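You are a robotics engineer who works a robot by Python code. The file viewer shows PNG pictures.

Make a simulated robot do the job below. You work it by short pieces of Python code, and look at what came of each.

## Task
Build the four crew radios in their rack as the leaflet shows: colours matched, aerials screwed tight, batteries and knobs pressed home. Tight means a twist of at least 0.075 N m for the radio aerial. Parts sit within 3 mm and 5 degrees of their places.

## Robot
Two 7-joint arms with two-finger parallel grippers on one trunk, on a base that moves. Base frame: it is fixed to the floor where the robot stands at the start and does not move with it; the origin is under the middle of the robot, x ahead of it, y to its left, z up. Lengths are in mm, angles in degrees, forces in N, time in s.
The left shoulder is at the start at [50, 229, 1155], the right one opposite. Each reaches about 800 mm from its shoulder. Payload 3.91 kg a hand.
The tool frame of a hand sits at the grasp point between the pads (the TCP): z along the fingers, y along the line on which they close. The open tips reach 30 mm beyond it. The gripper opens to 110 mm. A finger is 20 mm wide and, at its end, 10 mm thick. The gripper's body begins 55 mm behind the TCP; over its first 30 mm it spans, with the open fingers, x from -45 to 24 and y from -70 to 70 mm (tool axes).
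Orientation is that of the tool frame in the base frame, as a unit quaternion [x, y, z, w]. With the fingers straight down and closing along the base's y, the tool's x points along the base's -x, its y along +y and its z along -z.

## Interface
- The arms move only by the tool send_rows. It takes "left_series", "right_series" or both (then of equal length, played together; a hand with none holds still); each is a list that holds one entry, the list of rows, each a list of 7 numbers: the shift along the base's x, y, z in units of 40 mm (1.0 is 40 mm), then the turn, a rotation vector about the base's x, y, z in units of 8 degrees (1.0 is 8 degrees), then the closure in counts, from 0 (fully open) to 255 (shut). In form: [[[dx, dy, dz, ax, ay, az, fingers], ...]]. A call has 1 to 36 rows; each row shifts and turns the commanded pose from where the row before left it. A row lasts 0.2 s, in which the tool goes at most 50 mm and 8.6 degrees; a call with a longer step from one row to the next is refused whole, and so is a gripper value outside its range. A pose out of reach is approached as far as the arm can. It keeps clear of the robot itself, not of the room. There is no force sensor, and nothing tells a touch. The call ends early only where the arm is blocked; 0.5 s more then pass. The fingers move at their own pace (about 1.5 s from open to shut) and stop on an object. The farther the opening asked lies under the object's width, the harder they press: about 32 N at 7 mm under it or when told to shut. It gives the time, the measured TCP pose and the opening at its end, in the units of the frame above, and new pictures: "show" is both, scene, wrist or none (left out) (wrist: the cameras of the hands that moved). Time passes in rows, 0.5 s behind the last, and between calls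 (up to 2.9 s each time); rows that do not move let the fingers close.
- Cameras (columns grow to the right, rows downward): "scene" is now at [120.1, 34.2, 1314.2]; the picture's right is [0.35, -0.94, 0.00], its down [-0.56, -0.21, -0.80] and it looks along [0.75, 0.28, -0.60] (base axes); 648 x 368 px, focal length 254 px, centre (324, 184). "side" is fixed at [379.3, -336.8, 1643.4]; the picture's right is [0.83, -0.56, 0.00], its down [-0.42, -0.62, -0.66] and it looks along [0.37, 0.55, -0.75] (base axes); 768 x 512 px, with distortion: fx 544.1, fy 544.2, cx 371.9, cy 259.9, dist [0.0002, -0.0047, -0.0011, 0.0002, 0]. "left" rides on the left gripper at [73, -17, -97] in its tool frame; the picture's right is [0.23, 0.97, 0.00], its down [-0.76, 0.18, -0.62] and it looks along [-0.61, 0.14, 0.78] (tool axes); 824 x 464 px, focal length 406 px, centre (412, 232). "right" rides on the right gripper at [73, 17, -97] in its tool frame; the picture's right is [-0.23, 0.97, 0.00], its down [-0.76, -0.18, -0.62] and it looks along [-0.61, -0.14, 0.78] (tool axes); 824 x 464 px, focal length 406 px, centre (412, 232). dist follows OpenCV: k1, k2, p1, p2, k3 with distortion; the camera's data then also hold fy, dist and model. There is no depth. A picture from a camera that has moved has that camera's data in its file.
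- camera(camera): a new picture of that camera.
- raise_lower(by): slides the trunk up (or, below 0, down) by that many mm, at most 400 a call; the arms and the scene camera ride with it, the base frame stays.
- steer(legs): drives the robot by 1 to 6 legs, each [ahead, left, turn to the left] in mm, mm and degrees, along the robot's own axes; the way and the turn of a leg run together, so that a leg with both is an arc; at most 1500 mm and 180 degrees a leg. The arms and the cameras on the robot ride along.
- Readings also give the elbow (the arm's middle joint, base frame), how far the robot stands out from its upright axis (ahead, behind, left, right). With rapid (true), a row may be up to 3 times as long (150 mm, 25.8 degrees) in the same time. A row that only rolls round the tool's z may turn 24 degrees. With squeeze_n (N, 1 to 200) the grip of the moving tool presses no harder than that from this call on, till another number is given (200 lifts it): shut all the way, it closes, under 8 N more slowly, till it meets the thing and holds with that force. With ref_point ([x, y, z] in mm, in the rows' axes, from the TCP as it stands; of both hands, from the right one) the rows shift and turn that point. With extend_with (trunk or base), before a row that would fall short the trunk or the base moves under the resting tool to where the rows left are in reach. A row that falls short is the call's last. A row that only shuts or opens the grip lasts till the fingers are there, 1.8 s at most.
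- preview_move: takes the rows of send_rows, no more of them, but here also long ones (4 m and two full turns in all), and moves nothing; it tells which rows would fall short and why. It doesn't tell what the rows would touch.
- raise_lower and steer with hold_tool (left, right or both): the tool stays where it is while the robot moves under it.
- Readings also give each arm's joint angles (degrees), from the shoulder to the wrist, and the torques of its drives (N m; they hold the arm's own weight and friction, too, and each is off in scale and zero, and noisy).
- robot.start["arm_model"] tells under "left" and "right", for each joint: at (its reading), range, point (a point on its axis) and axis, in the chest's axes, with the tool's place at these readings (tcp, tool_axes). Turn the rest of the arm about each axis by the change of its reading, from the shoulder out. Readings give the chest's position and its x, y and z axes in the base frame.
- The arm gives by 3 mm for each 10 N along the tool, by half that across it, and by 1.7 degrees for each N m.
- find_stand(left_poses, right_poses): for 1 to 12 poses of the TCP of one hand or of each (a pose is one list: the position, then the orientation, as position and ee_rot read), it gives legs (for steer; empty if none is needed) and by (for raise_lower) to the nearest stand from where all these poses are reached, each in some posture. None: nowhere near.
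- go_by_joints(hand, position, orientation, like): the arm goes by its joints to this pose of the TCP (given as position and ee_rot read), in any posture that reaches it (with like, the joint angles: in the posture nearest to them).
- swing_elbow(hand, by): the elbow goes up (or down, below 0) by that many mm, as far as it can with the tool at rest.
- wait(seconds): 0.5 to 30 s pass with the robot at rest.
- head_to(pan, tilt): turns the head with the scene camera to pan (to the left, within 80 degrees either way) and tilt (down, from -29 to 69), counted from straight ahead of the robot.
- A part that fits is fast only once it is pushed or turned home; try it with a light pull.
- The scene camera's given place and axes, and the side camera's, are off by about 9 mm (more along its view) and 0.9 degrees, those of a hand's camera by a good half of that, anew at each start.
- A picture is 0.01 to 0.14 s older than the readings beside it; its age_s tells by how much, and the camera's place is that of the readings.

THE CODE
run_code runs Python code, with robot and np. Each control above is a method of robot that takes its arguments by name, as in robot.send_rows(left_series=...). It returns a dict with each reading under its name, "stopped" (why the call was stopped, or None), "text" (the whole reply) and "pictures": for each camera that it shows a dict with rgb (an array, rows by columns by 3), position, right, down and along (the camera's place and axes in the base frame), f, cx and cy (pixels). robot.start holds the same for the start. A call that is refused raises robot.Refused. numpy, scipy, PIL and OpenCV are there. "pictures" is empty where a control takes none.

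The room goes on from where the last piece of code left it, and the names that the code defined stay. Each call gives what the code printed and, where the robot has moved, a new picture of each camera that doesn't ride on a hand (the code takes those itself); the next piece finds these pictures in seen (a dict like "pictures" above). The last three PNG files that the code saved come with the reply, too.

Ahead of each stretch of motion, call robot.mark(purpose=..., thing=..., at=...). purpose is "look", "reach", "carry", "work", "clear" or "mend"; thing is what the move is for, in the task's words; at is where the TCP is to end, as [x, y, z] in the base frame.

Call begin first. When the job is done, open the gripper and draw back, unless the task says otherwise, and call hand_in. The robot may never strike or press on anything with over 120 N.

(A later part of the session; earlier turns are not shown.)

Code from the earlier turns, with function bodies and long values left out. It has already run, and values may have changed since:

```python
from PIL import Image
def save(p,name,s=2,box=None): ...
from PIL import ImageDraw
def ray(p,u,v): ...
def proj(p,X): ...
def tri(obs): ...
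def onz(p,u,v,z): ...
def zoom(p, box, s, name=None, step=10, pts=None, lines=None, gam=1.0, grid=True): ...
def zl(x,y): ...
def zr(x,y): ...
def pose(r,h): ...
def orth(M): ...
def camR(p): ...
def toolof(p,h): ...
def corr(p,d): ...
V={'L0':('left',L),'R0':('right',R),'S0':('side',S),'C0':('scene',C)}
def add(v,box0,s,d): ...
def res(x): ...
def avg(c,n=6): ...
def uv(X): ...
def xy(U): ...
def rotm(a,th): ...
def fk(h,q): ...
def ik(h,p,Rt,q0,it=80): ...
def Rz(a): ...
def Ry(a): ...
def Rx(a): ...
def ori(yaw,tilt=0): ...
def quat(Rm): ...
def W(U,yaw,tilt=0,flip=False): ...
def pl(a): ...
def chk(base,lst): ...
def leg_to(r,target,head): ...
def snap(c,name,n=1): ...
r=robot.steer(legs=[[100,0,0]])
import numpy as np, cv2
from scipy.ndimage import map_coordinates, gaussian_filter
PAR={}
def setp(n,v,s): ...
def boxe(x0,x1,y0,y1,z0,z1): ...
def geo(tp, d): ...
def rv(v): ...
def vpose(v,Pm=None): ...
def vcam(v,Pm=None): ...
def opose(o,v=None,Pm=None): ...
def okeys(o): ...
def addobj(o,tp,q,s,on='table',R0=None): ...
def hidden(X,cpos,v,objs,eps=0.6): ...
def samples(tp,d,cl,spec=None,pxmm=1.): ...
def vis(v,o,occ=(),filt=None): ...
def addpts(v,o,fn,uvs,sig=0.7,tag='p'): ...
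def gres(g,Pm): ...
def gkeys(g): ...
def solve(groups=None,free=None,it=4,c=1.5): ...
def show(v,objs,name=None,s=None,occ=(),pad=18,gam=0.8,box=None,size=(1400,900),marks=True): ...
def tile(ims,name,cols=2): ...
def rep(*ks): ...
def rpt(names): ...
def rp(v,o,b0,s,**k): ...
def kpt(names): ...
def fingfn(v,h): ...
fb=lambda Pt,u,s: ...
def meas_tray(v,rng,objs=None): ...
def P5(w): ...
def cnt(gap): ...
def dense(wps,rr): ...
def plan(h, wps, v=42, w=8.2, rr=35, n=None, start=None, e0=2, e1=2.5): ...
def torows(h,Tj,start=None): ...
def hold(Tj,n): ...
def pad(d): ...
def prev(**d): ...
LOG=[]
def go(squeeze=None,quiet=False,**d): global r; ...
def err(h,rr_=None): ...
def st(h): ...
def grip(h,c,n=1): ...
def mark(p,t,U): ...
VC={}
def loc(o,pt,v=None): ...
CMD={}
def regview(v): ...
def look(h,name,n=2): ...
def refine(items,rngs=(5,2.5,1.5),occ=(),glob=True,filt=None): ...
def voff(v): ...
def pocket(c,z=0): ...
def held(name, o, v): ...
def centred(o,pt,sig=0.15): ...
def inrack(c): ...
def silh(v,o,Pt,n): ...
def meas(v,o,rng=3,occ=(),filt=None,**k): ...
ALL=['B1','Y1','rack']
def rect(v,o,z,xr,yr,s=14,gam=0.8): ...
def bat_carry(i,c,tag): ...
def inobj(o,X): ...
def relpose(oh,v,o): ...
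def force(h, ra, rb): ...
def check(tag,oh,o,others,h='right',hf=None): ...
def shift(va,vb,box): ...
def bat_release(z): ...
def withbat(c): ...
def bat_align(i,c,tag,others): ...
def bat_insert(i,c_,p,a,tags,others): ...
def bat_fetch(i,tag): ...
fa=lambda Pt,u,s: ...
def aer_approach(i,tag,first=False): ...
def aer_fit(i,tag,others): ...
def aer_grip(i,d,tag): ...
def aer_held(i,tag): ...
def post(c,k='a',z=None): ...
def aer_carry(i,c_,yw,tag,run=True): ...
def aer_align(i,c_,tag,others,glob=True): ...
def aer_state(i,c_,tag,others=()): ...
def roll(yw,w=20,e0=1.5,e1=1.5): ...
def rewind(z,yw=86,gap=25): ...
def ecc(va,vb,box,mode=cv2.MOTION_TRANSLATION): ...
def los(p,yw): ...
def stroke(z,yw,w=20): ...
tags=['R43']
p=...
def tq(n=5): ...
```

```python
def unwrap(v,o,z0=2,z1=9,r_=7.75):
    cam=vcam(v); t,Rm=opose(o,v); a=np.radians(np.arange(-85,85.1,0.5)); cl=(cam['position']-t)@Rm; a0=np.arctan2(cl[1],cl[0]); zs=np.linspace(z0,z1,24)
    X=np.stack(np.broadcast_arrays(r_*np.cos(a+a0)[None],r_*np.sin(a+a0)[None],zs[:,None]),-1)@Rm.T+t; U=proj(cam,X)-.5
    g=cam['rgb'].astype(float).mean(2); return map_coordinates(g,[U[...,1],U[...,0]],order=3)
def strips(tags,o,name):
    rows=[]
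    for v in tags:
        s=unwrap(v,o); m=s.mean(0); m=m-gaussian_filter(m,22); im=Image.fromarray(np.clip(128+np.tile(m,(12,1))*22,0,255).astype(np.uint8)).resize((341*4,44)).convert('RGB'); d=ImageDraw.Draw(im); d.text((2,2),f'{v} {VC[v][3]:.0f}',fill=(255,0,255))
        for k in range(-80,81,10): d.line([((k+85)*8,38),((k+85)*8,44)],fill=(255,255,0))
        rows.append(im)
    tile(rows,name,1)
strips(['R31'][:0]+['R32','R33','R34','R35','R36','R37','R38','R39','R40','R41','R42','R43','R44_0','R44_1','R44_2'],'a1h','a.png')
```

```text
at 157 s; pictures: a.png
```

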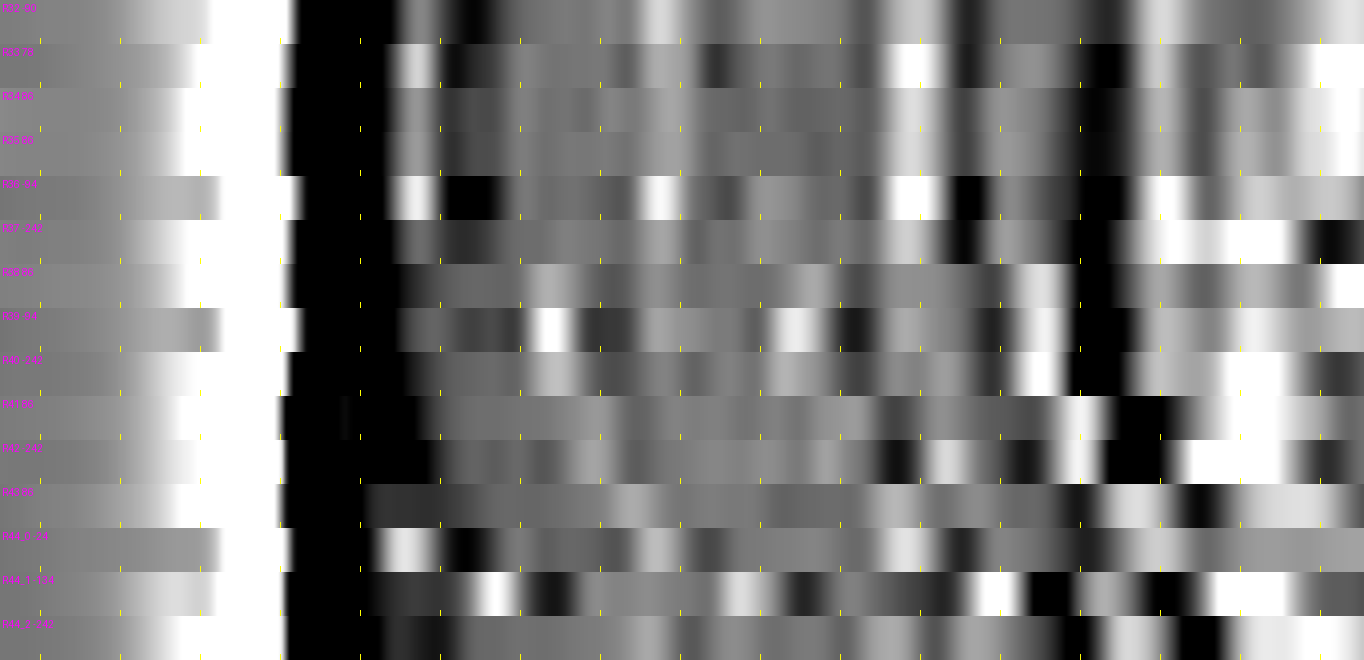

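```python
def rewind(z,yw=86,gap=25,sq=None):
    c=CMD['right'].copy(); c[2]=z; a=c.copy(); a[5]=cnt(gap)
    Tj=plan('right',[(*c[:3],yw,0)],w=23.5,start=a,e0=1.3,e1=1.5); e=Tj[-1].copy(); e[5]=255
    go(right=np.r_[[c],[a],Tj,[e]],quiet=True,squeeze=sq); st('right')
mark('work','aerial: tighten',CMD['right'])
rewind(959.7,-95,sq=24); p,_=aer_state(1,'R','R45',['Gb','batG']); print(los(p,-95))
c=CMD['right']; go(right=plan('right',[(*c[:3],-140,0)],w=12,e0=1.5,e1=1)); p,_=aer_state(1,'R','R46',['Gb','batG']); print(los(p,-140))
strips(['R44_1','R44_2','R45','R46'],'a1h','a.png')
```

```text
right t 160.5 cmd [645.2 237.3 959.7 -95.    0.  255. ] err [-0.3 -0.3  0.7] [-0.06  0.09  0.31] gap 14.4 
   q [96.6, -10.8, -95.1, 93.3, -83.7, 83.4, 17.9] tq [8.03, 2.8, 4.05, 0.29, -0.03, -0.18, -0.08] chest [ 346.8   95.6 1150. ]
R45 aerial rel post/top [-0.51 -0.44  1.  ] tilt [0.12 0.22] radio moved [-0.4   0.29  0.36 -1.44 -0.08  0.14] in hand [-0.12  0.09  0.54  0.    0.19 -0.18] tool off [ 0.67 -0.2   0.12]
1.9690428075666797
right t 162.0 cmd [ 645.2  237.3  959.7 -140.     0.   255. ] err [-0.4  0.2  0.8] [0.   0.   0.52] gap 14.9 
   q [98.2, -11.0, -96.3, 93.4, -82.4, 81.8, 62.7] tq [8.21, 2.36, 3.97, 0.47, 0.14, -0.26, 0.14] chest [ 346.8   95.6 1150. ]
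R46 aerial rel post/top [ 0.05 -0.11  2.01] tilt [ 0.12 -0.05] radio moved [-0.3  -0.14 -0.02 -1.34 -0.09 -0.13] in hand [0.66 0.26 0.47 0.   0.32 0.07] tool off [0.94 0.27 0.77]
2.0726869412905167
at 162 s; pictures: scene, side, a.png
```

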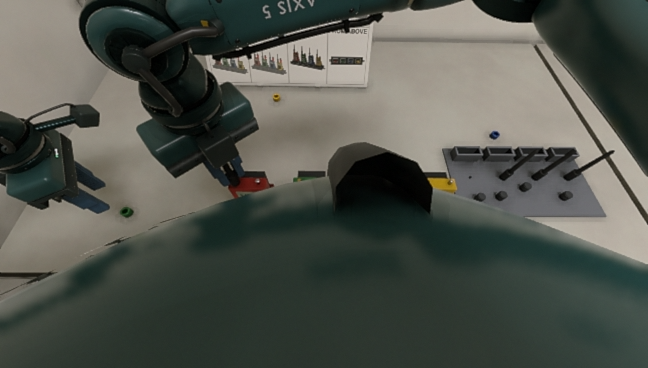

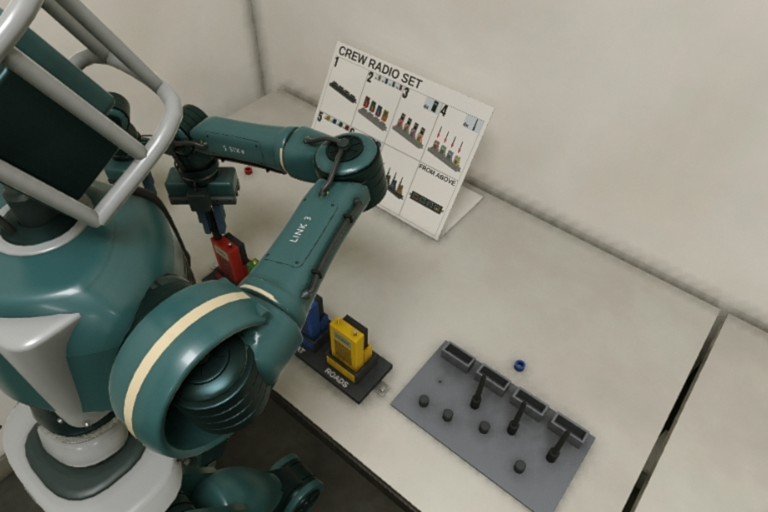

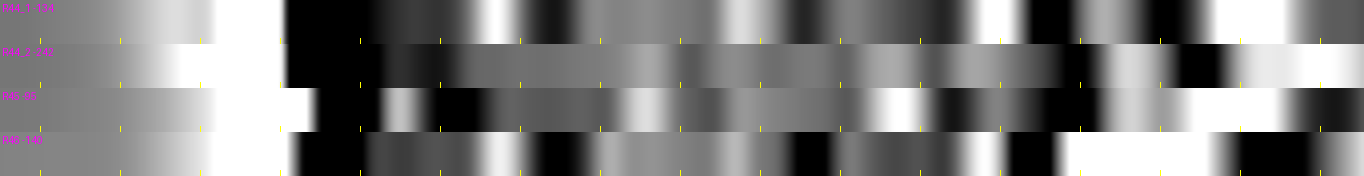

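```python
def aer_done(c_):
    d=PAR['d_radio']; o=c_+'c'; addobj(o,'radio',PAR['o_'+c_+'b'],(1,1,.3,1.5,.15,.15),on='rack'); addobj('bt'+c_,'bat',PAR['o_bat'+c_],(.2,.2,.5,.2,.1,.1),on=o)
    addobj('aer'+c_,'aer',[d[5],d[6],d[3]+.5,0,0,0],(.2,.2,1,1e-3,.3,.3),on=o)
    ALL.remove(c_+'b'); ALL.remove('bat'+c_); ALL.extend([o,'bt'+c_,'aer'+c_])
def aer_next(i,tag):
    c=CMD['right'].copy(); mark('clear','aerial',(c[0],c[1],1055)); go(right=grip('right',cnt(36)),quiet=True); look('right',tag+'o')
    c=CMD['right'].copy(); a=loc(f'a{i}',(0,0,0))
    Tj=plan('right',[(c[0],c[1],1062,c[3],0),(a[0],a[1],985,-90,0),(a[0],a[1],855,-90,0)],rr=[14,50],v=40,e1=3.5)
    mark('reach','aerial',(a[0],a[1],832)); go(right=Tj); look('right',tag)
def aer_grip(i,d,tag):
    c=CMD['right'].copy(); g=(c[0]+d[0],c[1]+d[1],c[2]+d[2]+48.3,c[3],0)
    Tj=plan('right',[g],v=9); go(right=np.r_[Tj,Tj[-1:],[np.r_[Tj[-1][:5],255]]],squeeze=24); look('right',tag); aer_held(i,tag)
aer_done('R'); aer_next(2,'R47'); d=aer_fit(2,'R47',['a3','k2','k3','k4'])
assert np.abs(d[:2]).max()<3
aer_grip(2,d,'R48')
tile([show('R47',['a2','k2','k3','a3'],gam=0.55,box=(230,40,560,330),size=(700,700)),show('R48',['a2h'],gam=0.55,box=(280,60,520,330),size=(700,700))],'a.png')
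```

```text
right t 167.4 cmd [ 730.6 -295.5  855.   -90.     0.   171.5] err [ 0.8 -0.5  1. ] [-0.18 -0.14  0.21] gap 35.6 
   q [78.4, 77.6, -96.3, 108.8, -98.5, 74.3, -58.0] tq [6.28, 3.93, 3.59, 1.96, -0.06, -0.15, 0.02] chest [ 346.7   95.6 1150.5]
(array([ 1.27, -0.59,  1.1 ]), array([-0.14, -0.03,  0.2 ]))
d_aer [ 7.86 25.58  5.04  3.77 98.1 ] +- [0.02 0.14 0.03 0.04 0.21]
aerial - tool [ -1.39   0.66 -72.45]
right t 169.9 cmd [ 729.2 -294.8  830.9  -90.     0.   255. ] err [-0.2 -0.5  1.4] [-0.18 -0.14  0.21] gap 14.6 
   q [75.5, 76.5, -97.4, 107.7, -100.4, 70.7, -57.2] tq [5.55, 4.05, 3.08, 1.83, -0.14, -0.21, 0.0] chest [ 346.6   95.7 1150.5]
o_a2h [  0.7   -0.1  -48.31   0.    -0.21   0.01] +- [0.24 0.12 0.43 0.   0.11 0.29]
at 170 s; pictures: scene, side, a.png
```

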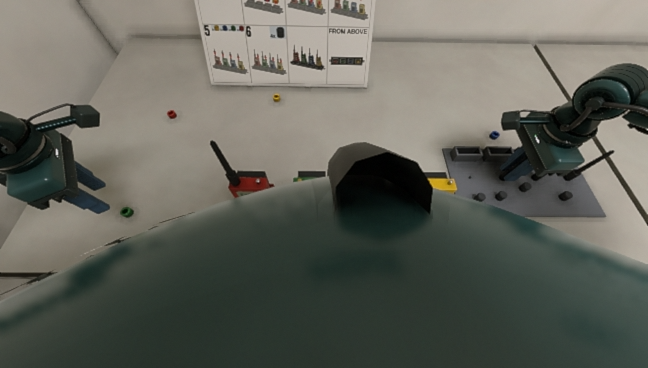

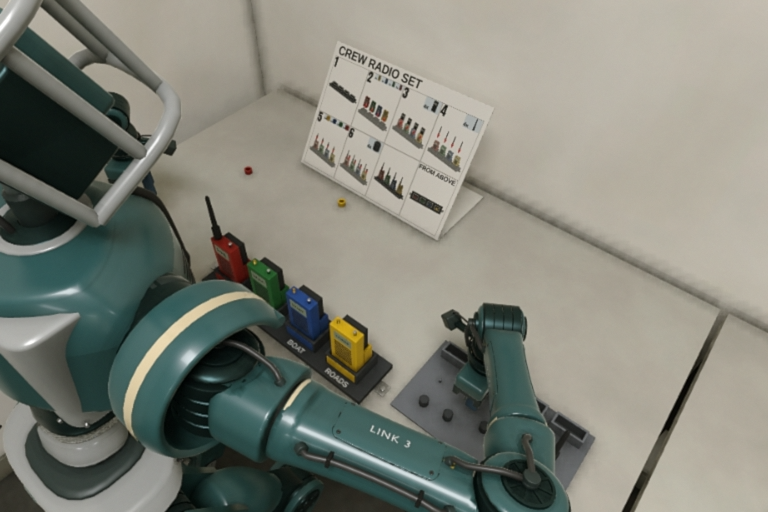

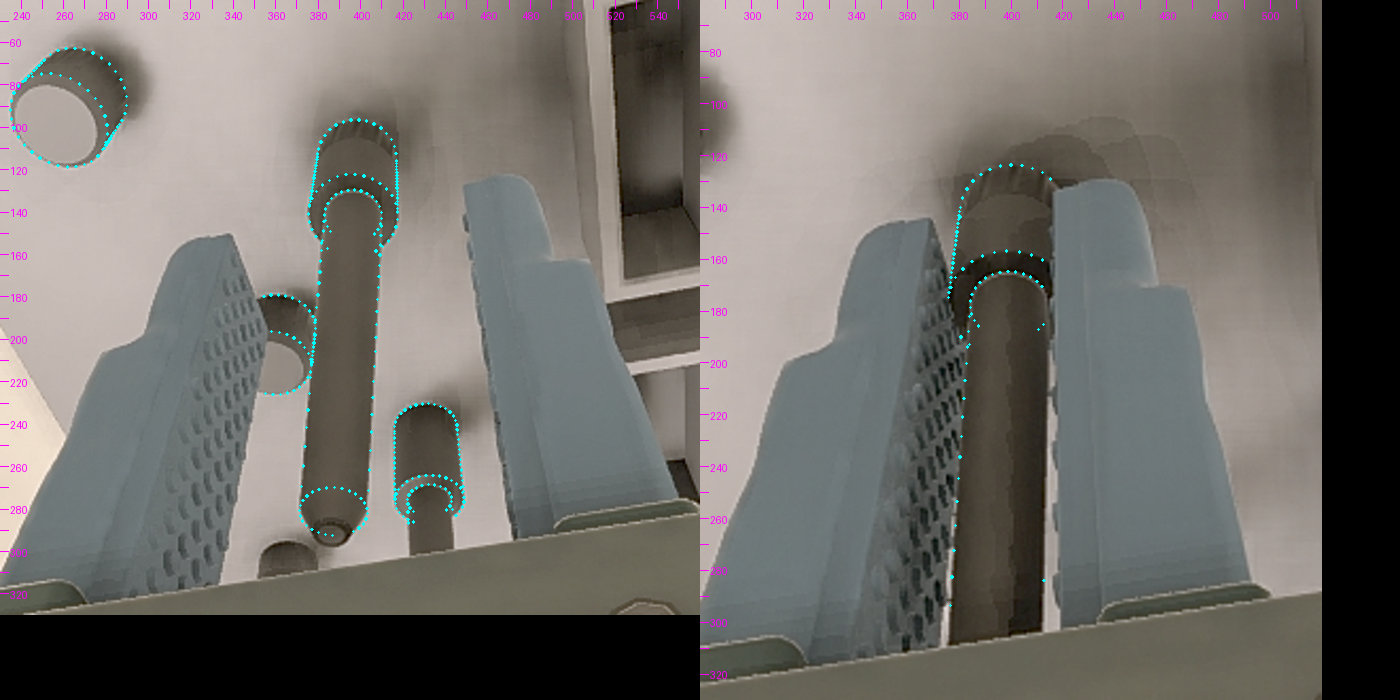

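```python
aer_carry(2,'G',78,'R49'); d=aer_align(2,'G','R49',['Bb','batB'])
show('R49',['a2h','Gb','batG','Rc','aerR'],'a.png',gam=0.6,occ=ALL,box=(280,0,640,320))
```

```text
right t 175.4 cmd [646.3 136.9 971.3  78.    0.  255. ] err [ 1.6  0.7 -0.3] [-0.04 -0.16 -0.  ] gap 14.6 
   q [91.4, 7.9, -89.4, 113.1, -88.6, 90.2, -153.0] tq [8.29, 1.7, 4.13, 0.7, -0.07, -0.15, -0.02] chest [ 347.3   95.9 1151.9]
post - aerial [-1.65 -0.99 -5.54] tool off (array([1.22, 0.4 , 0.39]), array([-0.01, -0.17,  0.05]))
o_a2h [  0.67  -0.15 -48.24   0.    -0.25   0.08] +- [0.25 0.11 0.43 0.   0.1  0.24]
o_Gb [ 1.26 50.02 13.73 -0.12  0.02 -0.15] +- [0.1  0.09 0.12 0.1  0.05 0.06]
at 175 s; pictures: scene, side, a.png
```

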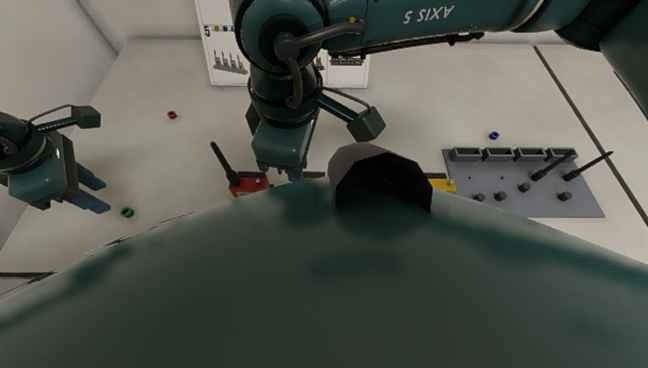

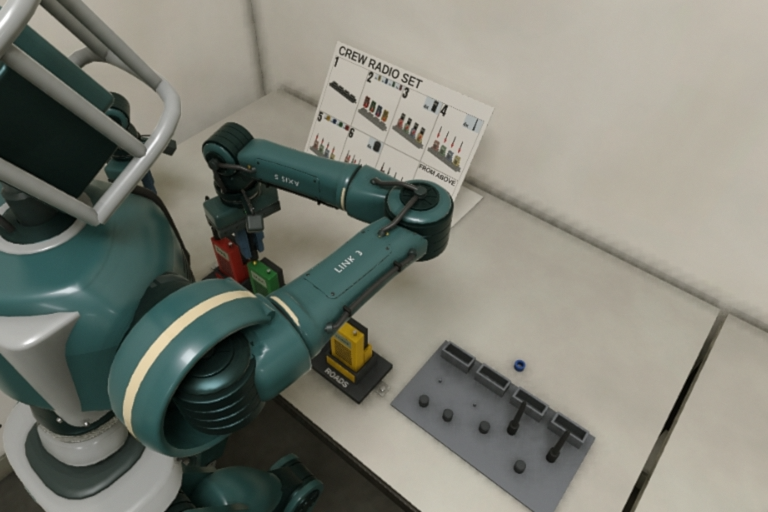

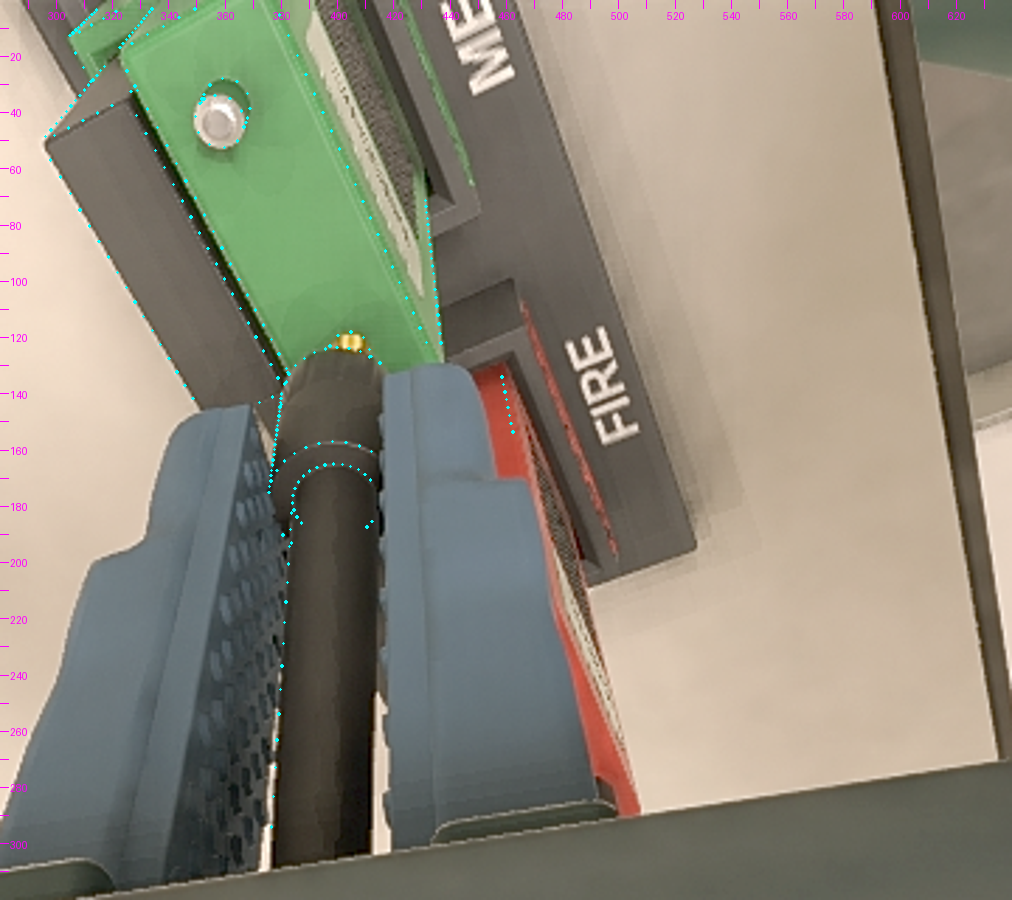

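```python
def aer_set(i,c_,d,tag,others):
    global ZT,Y0_,Y1_
    c=CMD['right'].copy(); j7=r['right_joint angles'][6]; Y0_=c[3]+j7+164; Y1_=Y0_-329
    t=(c[0]+d[0],c[1]+d[1]); ZT=c[2]+d[2]
    mark('work','aerial: set on its post',(*t,ZT-6.5))
    go(right=plan('right',[(*t,c[2]-2,Y0_,0),(*t,ZT-6.5,Y0_,0)],v=3,w=5,rr=1))
    p,im=aer_state(i,c_,tag,others); print('los',los(p,Y0_)); im.save('a.png'); return p
p=aer_set(2,'G',d,'R50',['Bb','batB'])
```

```text
right t 177.1 cmd [644.7 136.  959.3  89.    0.  255. ] err [0.8 0.8 2.6] [ 0.07 -0.09  0.14] gap 14.6 
   q [90.4, 8.0, -90.3, 113.5, -89.8, 89.6, -164.0] tq [7.24, 0.33, 2.6, 0.98, -0.55, -0.22, 0.04] chest [ 346.9   95.8 1152. ]
R50 aerial rel post/top [ 0.   -0.12  4.06] tilt [-0.17  0.62] radio moved [-0.51  1.01 -0.15 -0.16  0.26  0.26] in hand [-0.04 -0.    0.26  0.    0.28  0.35] tool off [1.49 0.68 3.02]
los 3.812456868283373
at 177 s; pictures: scene, side, a.png
```

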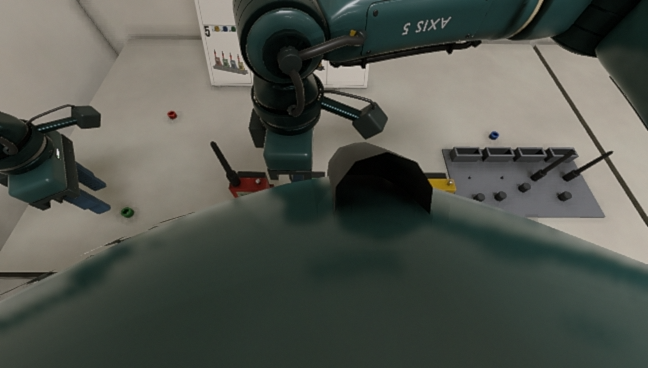

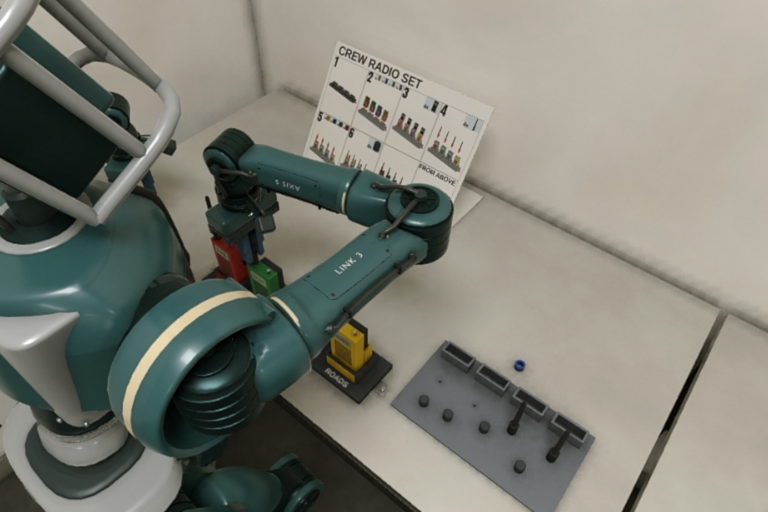

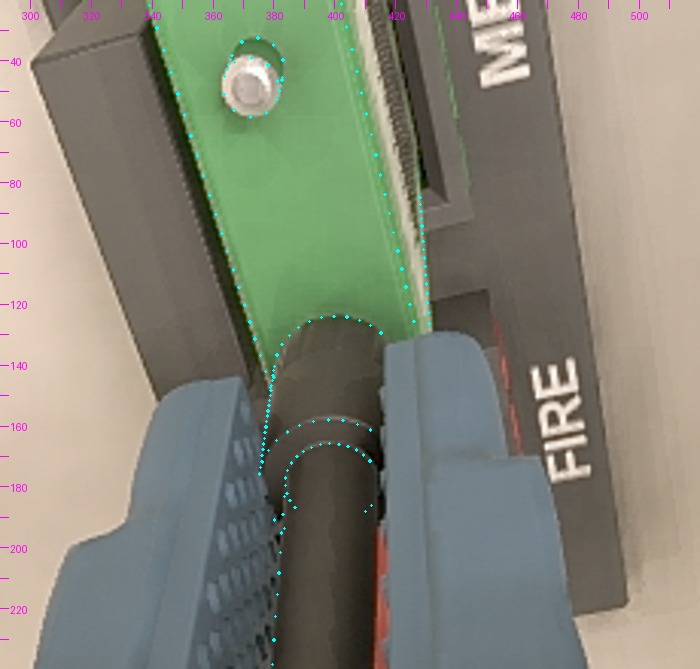

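```python
def aer_screw(i,c_,tag,others):
    mark('work','aerial: screw in',(*CMD['right'][:2],ZT-7.5)); out=[]
    for k in range(3):
        if k: rewind(ZT-4.6-0.85*k,Y0_)
        stroke(ZT-6.3-0.75*k,Y1_,22); p,_=aer_state(i,c_,f'{tag}_{k}',others); out.append(los(p,Y1_)); print('>> los',out[-1].round(2),'j7',r['right_joint torques'][6])
        if r['right_joint torques'][6]>0.1: break
    return out
def aer_finish(i,c_,tag,others,ang=160):
    mark('work','aerial: tighten',(*CMD['right'][:2],ZT-8))
    rewind(ZT-7.2,Y1_+ang+5); look('right',tag+'a')
    c=CMD['right'].copy(); c[2]=ZT-7.8; go(right=np.r_[[c],plan('right',[(*c[:3],Y1_+5,0)],w=16,start=c,e0=1.5,e1=1)])
    p,_=aer_state(i,c_,tag+'b',others); print('>> los',los(p,Y1_+5).round(2),'j7',r['right_joint torques'][6]); strips([tag+'a',tag+'b'],f'a{i}h','a.png')
aer_screw(2,'G','R51',['Bb','batB'])
```

```text
right t 181.1 cmd [ 644.7  136.   959.5 -240.     0.   255. ] err [2.2 1.6 2.3] [-0.07 -0.09  0.52] gap 14.6 
   q [90.3, 8.0, -90.4, 113.4, -90.1, 89.7, 164.7] tq [7.87, 0.46, 3.48, 0.88, -0.3, -0.18, 0.0] chest [ 347.1   95.8 1152.3]
R51_0 aerial rel post/top [-0.31 -0.06  2.77] tilt [-0.26 -0.05] radio moved [-0.79  0.46 -0.11 -0.83  0.07  0.38] in hand [ 0.07  0.05  0.03  0.    0.24 -0.3 ] tool off [1.78 0.77 1.77]
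>> los 2.98 j7 0.0
right t 186.0 cmd [644.7 136.  960.3  89.    0.  255. ] err [1.4 1.2 2.1] [ 0.04 -0.25  0.39] gap 14.7 
   q [89.9, 8.0, -90.0, 113.7, -90.3, 90.0, -164.1] tq [7.8, 1.41, 3.09, 1.01, -0.21, -0.3, -0.07] chest [ 347.1   95.8 1152.4]
right t 190.0 cmd [ 644.7  136.   958.7 -240.     0.   255. ] err [1.3 0.2 2.3] [ 0.02 -0.16  0.63] gap 14.7 
   q [89.7, 8.1, -90.0, 113.6, -90.5, 90.1, 164.7] tq [7.02, 0.99, 2.88, 1.04, 0.01, -0.31, 0.07] chest [ 347.    95.8 1152.3]
R51_1 aerial rel post/top [-0.3  -0.27  2.78] tilt [-0.21 -0.05] radio moved [-1.11 -0.18 -0.22 -1.48 -0.12  0.21] in hand [ 0.24  0.07 -0.    0.    0.34 -0.04] tool off [1.36 0.23 2.36]
>> los 2.61 j7 0.07
right t 195.0 cmd [644.7 136.  959.5  89.    0.  255. ] err [1.  1.8 2.2] [0.25 0.04 0.55] gap 14.7 
   q [89.7, 8.1, -89.9, 113.5, -90.3, 90.0, -164.4] tq [7.54, 0.88, 3.02, 0.88, -0.11, -0.16, -0.07] chest [ 347.1   95.8 1152.3]
right t 199.0 cmd [ 644.7  136.   958.  -240.     0.   255. ] err [1.2 1.3 3. ] [0.16 0.02 0.99] gap 14.7 
   q [88.1, 8.0, -89.1, 113.4, -91.4, 91.2, 164.1] tq [6.96, 0.76, 2.61, 0.83, -0.13, -0.13, -0.02] chest [ 347.    95.8 1153.8]
R51_2 aerial rel post/top [-0.34 -0.06  2.21] tilt [-0.17 -0.5 ] radio moved [-1.13 -0.53 -0.15 -1.58 -0.26  0.13] in hand [-0.73 -0.11 -0.18  0.   -0.01 -0.1 ] tool off [0.69 1.06 2.72]
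>> los 2.44 j7 -0.02
at 199 s; pictures: scene, side
```

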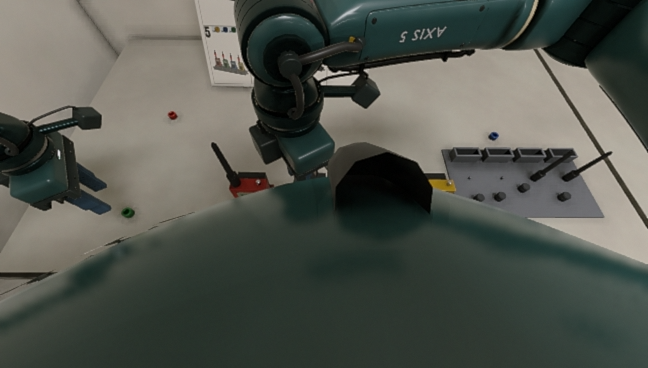

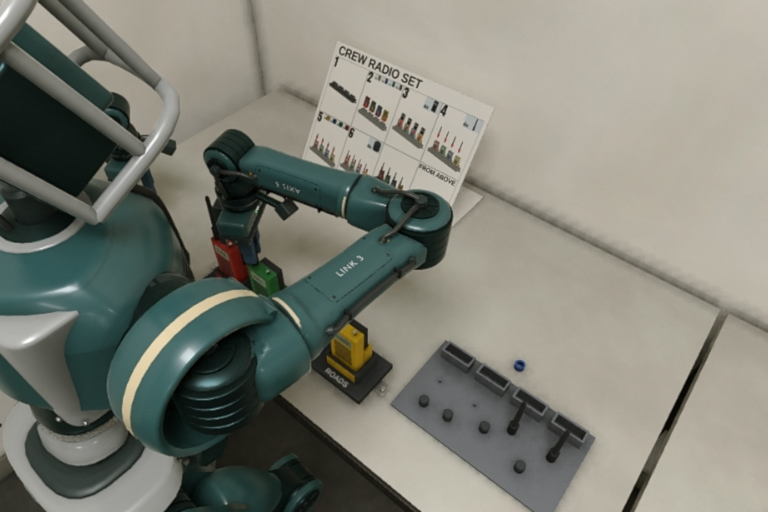

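```python
tags=['R51_0','R51_1','R51_2']
tile([zoom(V[v][1],(350,20,470,190),3.8,gam=0.5) for v in tags]+[zoom(V[v][1],(350,20,470,190),3.8,gam=0.5) for v in ('R37','R40','R42')],'a.png',3)
strips(['R48','R49','R50']+tags,'a2h','b.png')
for va,vb in zip(tags,tags[1:]):
    for n,b in[('post',(410,28,445,62)),('aer bottom',(378,116,416,132)),('shoulder',(372,148,416,180)),('corner',(366,135,380,162))]:
        try: print(va,n,ecc(va,vb,b))
        except Exception as e: print(n,'fail')
```

```text
R51_0 post (array([2.26, 1.87]), 0.993)
R51_0 aer bottom (array([0.28, 0.61]), 0.974)
R51_0 shoulder (array([-0. ,  0.6]), 0.98)
R51_0 corner (array([-0.1 ,  0.32]), 0.972)
R51_1 post (array([-0.26, -3.43]), 0.993)
R51_1 aer bottom (array([-1.05, -2.6 ]), 0.975)
R51_1 shoulder (array([-0.77, -2.54]), 0.941)
R51_1 corner (array([-1.22, -2.46]), 0.896)
at 199 s; pictures: a.png, b.png
```

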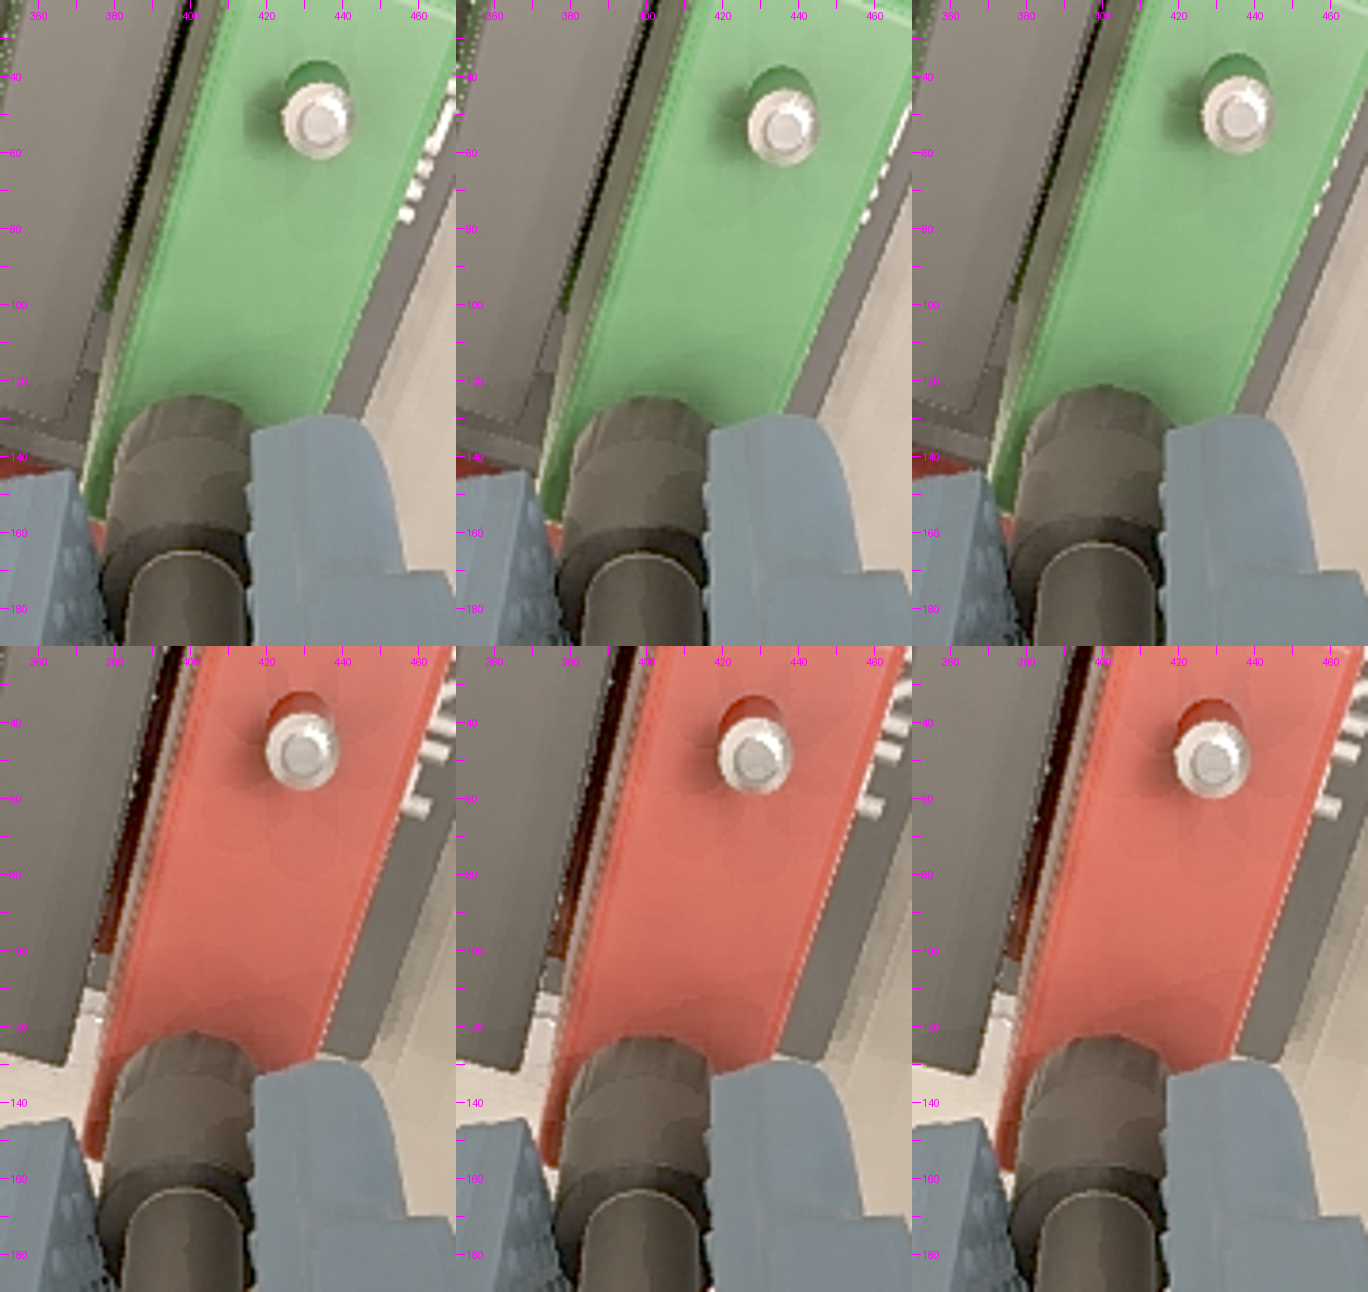

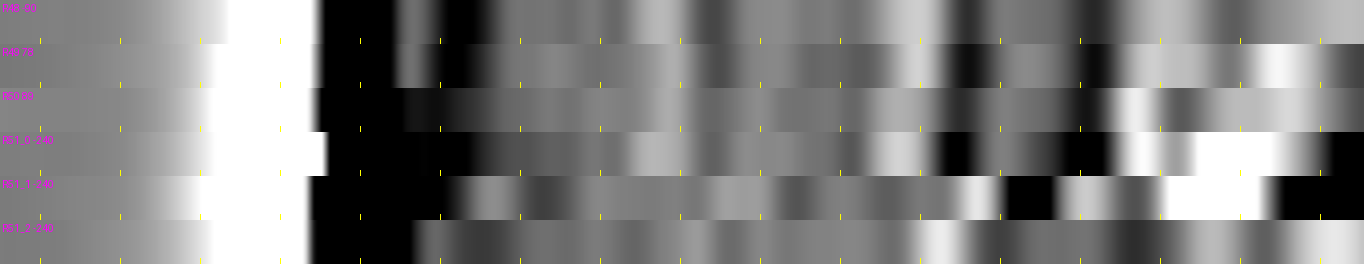

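```python
mark('work','aerial: tighten',CMD['right'])
rewind(958.6,-95); p,_=aer_state(2,'G','R52',['Bb','batB']); print(los(p,-95))
c=CMD['right']; go(right=plan('right',[(*c[:3],-140,0)],w=12,e0=1.5,e1=1)); p,_=aer_state(2,'G','R53',['Bb','batB']); print(los(p,-140))
strips(['R52','R53'],'a2h','a.png')
tile([zoom(V[v][1],(350,80,450,190),4,gam=0.5) for v in('R36','R39','R45','R52','R46','R53')],'b.png',4)
```

```text
right t 202.3 cmd [644.7 136.  958.6 -95.    0.  255. ] err [1.2 0.9 2.8] [-0.16  0.03  0.72] gap 14.7 
   q [89.0, 7.9, -89.8, 113.3, -90.8, 90.7, 19.5] tq [7.77, 0.04, 2.14, 1.49, -0.19, -0.16, -0.09] chest [ 346.9   95.8 1153.9]
R52 aerial rel post/top [-0.4  -0.13  1.72] tilt [0.23 0.45] radio moved [-0.84  0.38  0.34 -1.14  0.32  0.1 ] in hand [-0.76 -0.07 -0.31  0.    0.02 -0.07] tool off [1.17 0.82 2.38]
2.042106987056202
right t 203.7 cmd [ 644.7  136.   958.6 -140.     0.   255. ] err [1.  0.9 2.6] [-0.25  0.07  0.52] gap 14.7 
   q [88.7, 7.9, -89.5, 113.3, -91.0, 91.0, 64.5] tq [7.07, 0.74, 2.36, 1.44, -0.19, -0.11, 0.02] chest [ 346.9   95.8 1153.8]
R53 aerial rel post/top [-0.53 -0.38  2.55] tilt [-0.06 -0.28] radio moved [-0.73 -0.32  0.02 -1.33 -0.13  0.2 ] in hand [-0.57 -0.08 -0.82  0.    0.13  0.19] tool off [1.55 0.78 3.28]
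3.8396229204875105
at 204 s; pictures: scene, side, a.png, b.png
```

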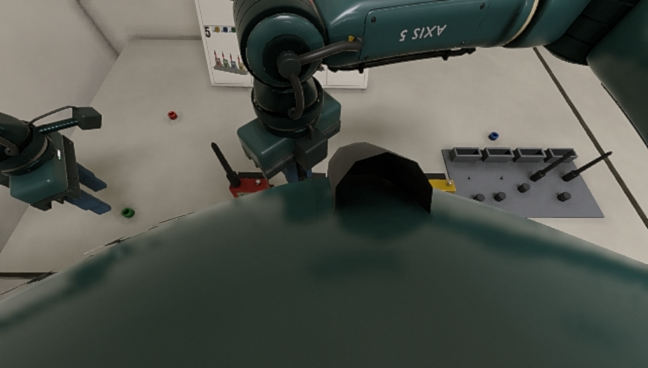

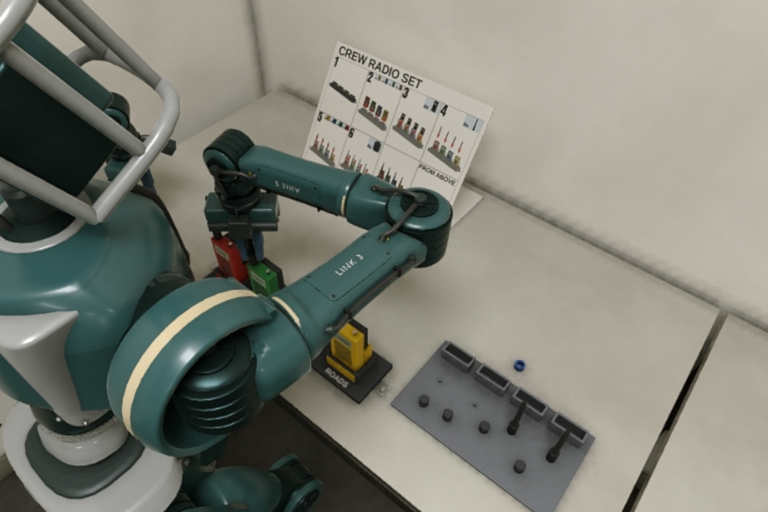

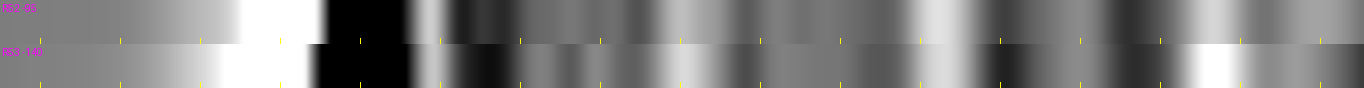

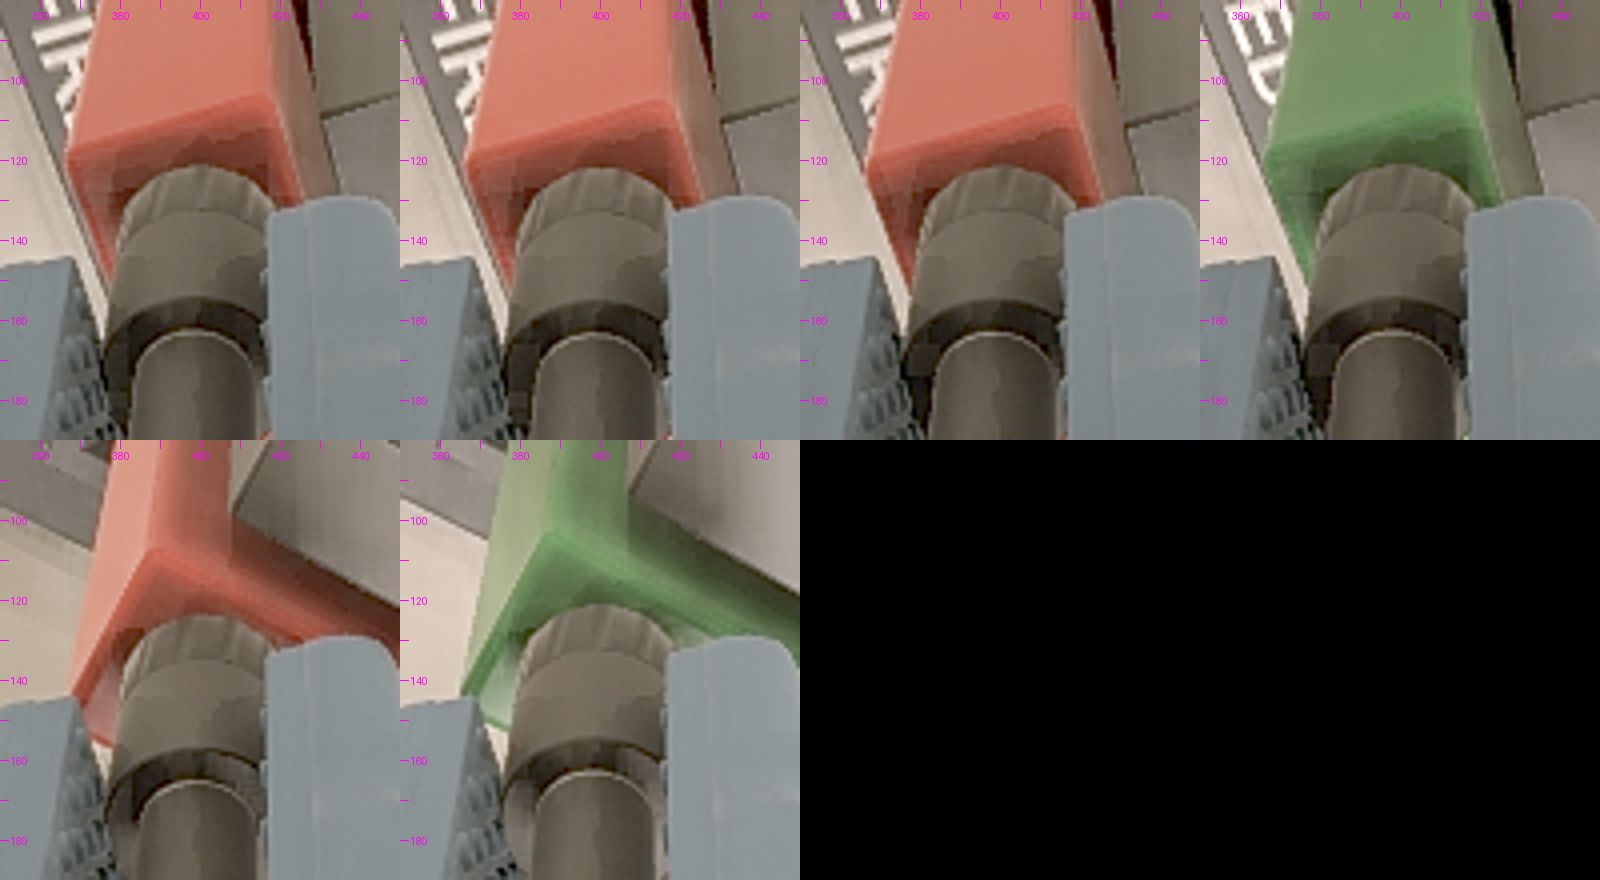

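```python
mark('work','aerial: screw in',CMD['right'])
stroke(959.5,-240,18); p,_=aer_state(2,'G','R54',['Bb','batB']); print('>>',los(p,-240))
def rewind(z,yw=86,gap=25,sq=None,tag=None):
    c=CMD['right'].copy(); a=c.copy(); a[5]=cnt(gap); b=a.copy(); b[2]=z
    Tj=plan('right',[(*b[:3],yw,0)],w=23.5,start=b,e0=1.3,e1=1.5); e=Tj[-1].copy(); e[5]=255
    go(right=np.r_[[a],[b],Tj,[e]],quiet=True,squeeze=sq); st('right')
rewind(962.2,89); p,_=aer_state(2,'G','R55',['Bb','batB']); print('>>',los(p,89))
stroke(960.8,-226,18); p,_=aer_state(2,'G','R56',['Bb','batB']); print('>>',los(p,-226))
strips(['R53','R54','R55','R56'],'a2h','a.png')
```

```text
right t 205.6 cmd [ 644.7  136.   959.5 -240.     0.   255. ] err [1.5 1.  1.5] [0.23 0.11 0.78] gap 14.7 
   q [90.0, 8.2, -89.7, 113.4, -89.8, 90.0, 164.3] tq [7.73, 1.72, 3.17, 0.94, -0.45, 0.05, 0.03] chest [ 345.7   96.3 1148.3]
R54 aerial rel post/top [-0.35 -0.09  2.48] tilt [-0.09 -0.46] radio moved [-1.13 -0.44 -0.04 -1.65 -0.06  0.18] in hand [-0.82 -0.07 -0.05  0.    0.02 -0.18] tool off [0.87 0.73 1.5 ]
>> 2.6626744698713876
right t 210.6 cmd [644.7 136.  962.2  89.    0.  255. ] err [ 0.6  0.5 -0.3] [-0.02 -0.16  0.39] gap 14.7 
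   q [89.5, 8.0, -89.0, 113.5, -90.2, 91.1, -164.1] tq [8.43, 0.74, 4.04, 1.18, -0.12, -0.13, 0.02] chest [ 346.    96.2 1148.3]
R55 aerial rel post/top [-0.14 -0.58  3.82] tilt [-0.08  0.49] radio moved [-0.96  0.02 -0.09 -1.08  0.11  0.36] in hand [-0.57  0.13 -0.68  0.    0.5   0.3 ] tool off [1.51 0.31 0.8 ]
>> 2.6642303560284475
right t 215.0 cmd [ 644.7  136.   960.8 -226.     0.   255. ] err [1.  1.9 0.8] [ 0.04 -0.16  0.27] gap 14.7 
   q [88.5, 7.9, -88.7, 113.4, -91.0, 91.7, 150.9] tq [8.41, -0.05, 3.87, 1.02, -0.26, -0.35, 0.01] chest [ 345.9   96.3 1150.8]
R56 aerial rel post/top [ 0.1  -0.17  2.74] tilt [ 0.3  -0.33] radio moved [-0.54  0.09 -0.1  -0.95  0.02 -0.14] in hand [-0.57  0.05 -0.67  0.    0.09 -0.4 ] tool off [1.13 0.89 0.98]
>> 2.3539039926992897
at 215 s; pictures: scene, side, a.png
```

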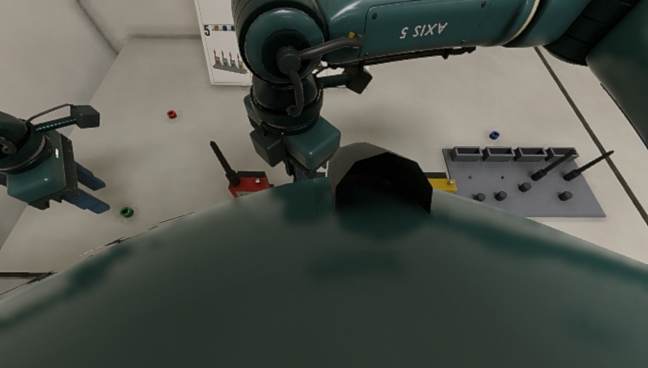

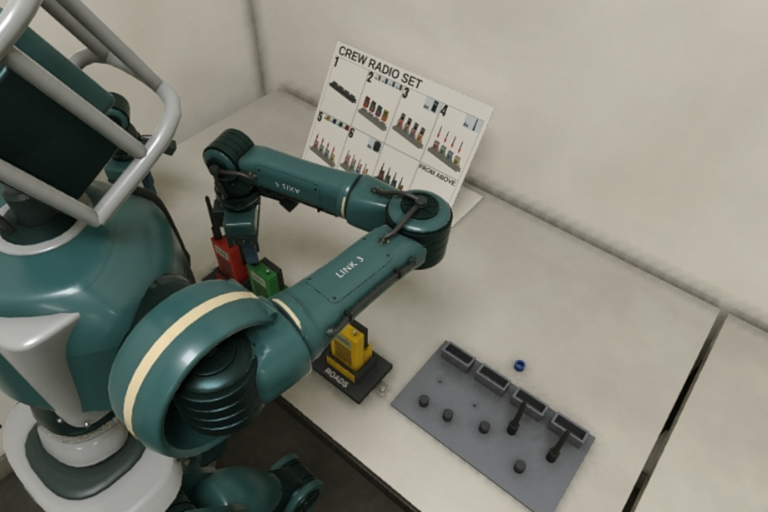

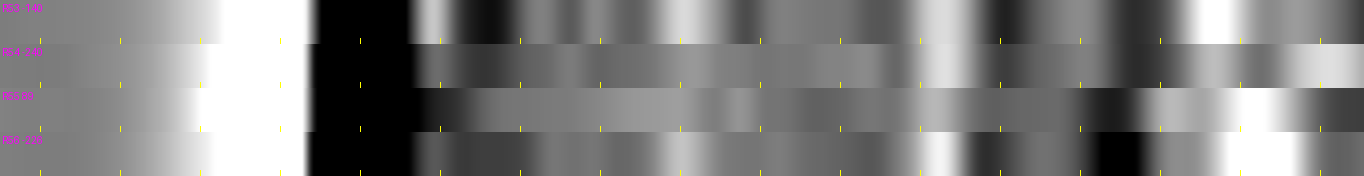

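```python
def stroke(z,yw,w=20,e1=1):
    c=CMD['right'].copy(); c[2]=z; go(right=np.r_[[c],plan('right',[(*c[:3],yw,0)],w=w,start=c,e0=1.5,e1=e1)])
rewind(961.6,89); p,_=aer_state(2,'G','R57',['Bb','batB']); print('>>',los(p,89))
stroke(960.3,-226,18); p,_=aer_state(2,'G','R58',['Bb','batB']); print('>>',los(p,-226))
strips(['R55','R56','R57','R58'],'a2h','a.png')
```

```text
right t 219.9 cmd [644.7 136.  961.6  89.    0.  255. ] err [ 2.1  0.8 -0.6] [0.18 0.14 0.48] gap 14.4 
   q [89.1, 8.2, -89.0, 113.5, -90.4, 90.9, -164.5] tq [8.37, 0.47, 3.78, 1.17, -0.15, -0.09, -0.02] chest [ 345.9   96.4 1150.8]
R57 aerial rel post/top [-0.01 -0.72  3.02] tilt [-0.14  0.42] radio moved [-1.12  0.78 -0.15 -1.26  0.09  0.21] in hand [-0.47  0.05 -0.71  0.    0.09  0.38] tool off [1.3  0.81 0.53]
>> 1.5941317329417086
right t 224.4 cmd [ 644.7  136.   960.3 -226.     0.   255. ] err [1.6 1.2 0.3] [ 0.26 -0.02  0.63] gap 14.6 
   q [87.4, 8.1, -88.7, 113.5, -92.0, 91.7, 150.5] tq [8.18, -0.04, 3.79, 0.84, 0.01, -0.02, 0.05] chest [ 347.3   96.5 1155.3]
R58 aerial rel post/top [ 0.06 -0.27  1.93] tilt [ 0.44 -0.64] radio moved [-0.55 -0.36 -0.   -1.14 -0.1  -0.15] in hand [-0.45  0.06 -0.8   0.    0.09 -0.46] tool off [1.3  0.41 0.86]
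>> 1.4553613902820248
at 224 s; pictures: scene, side, a.png
```

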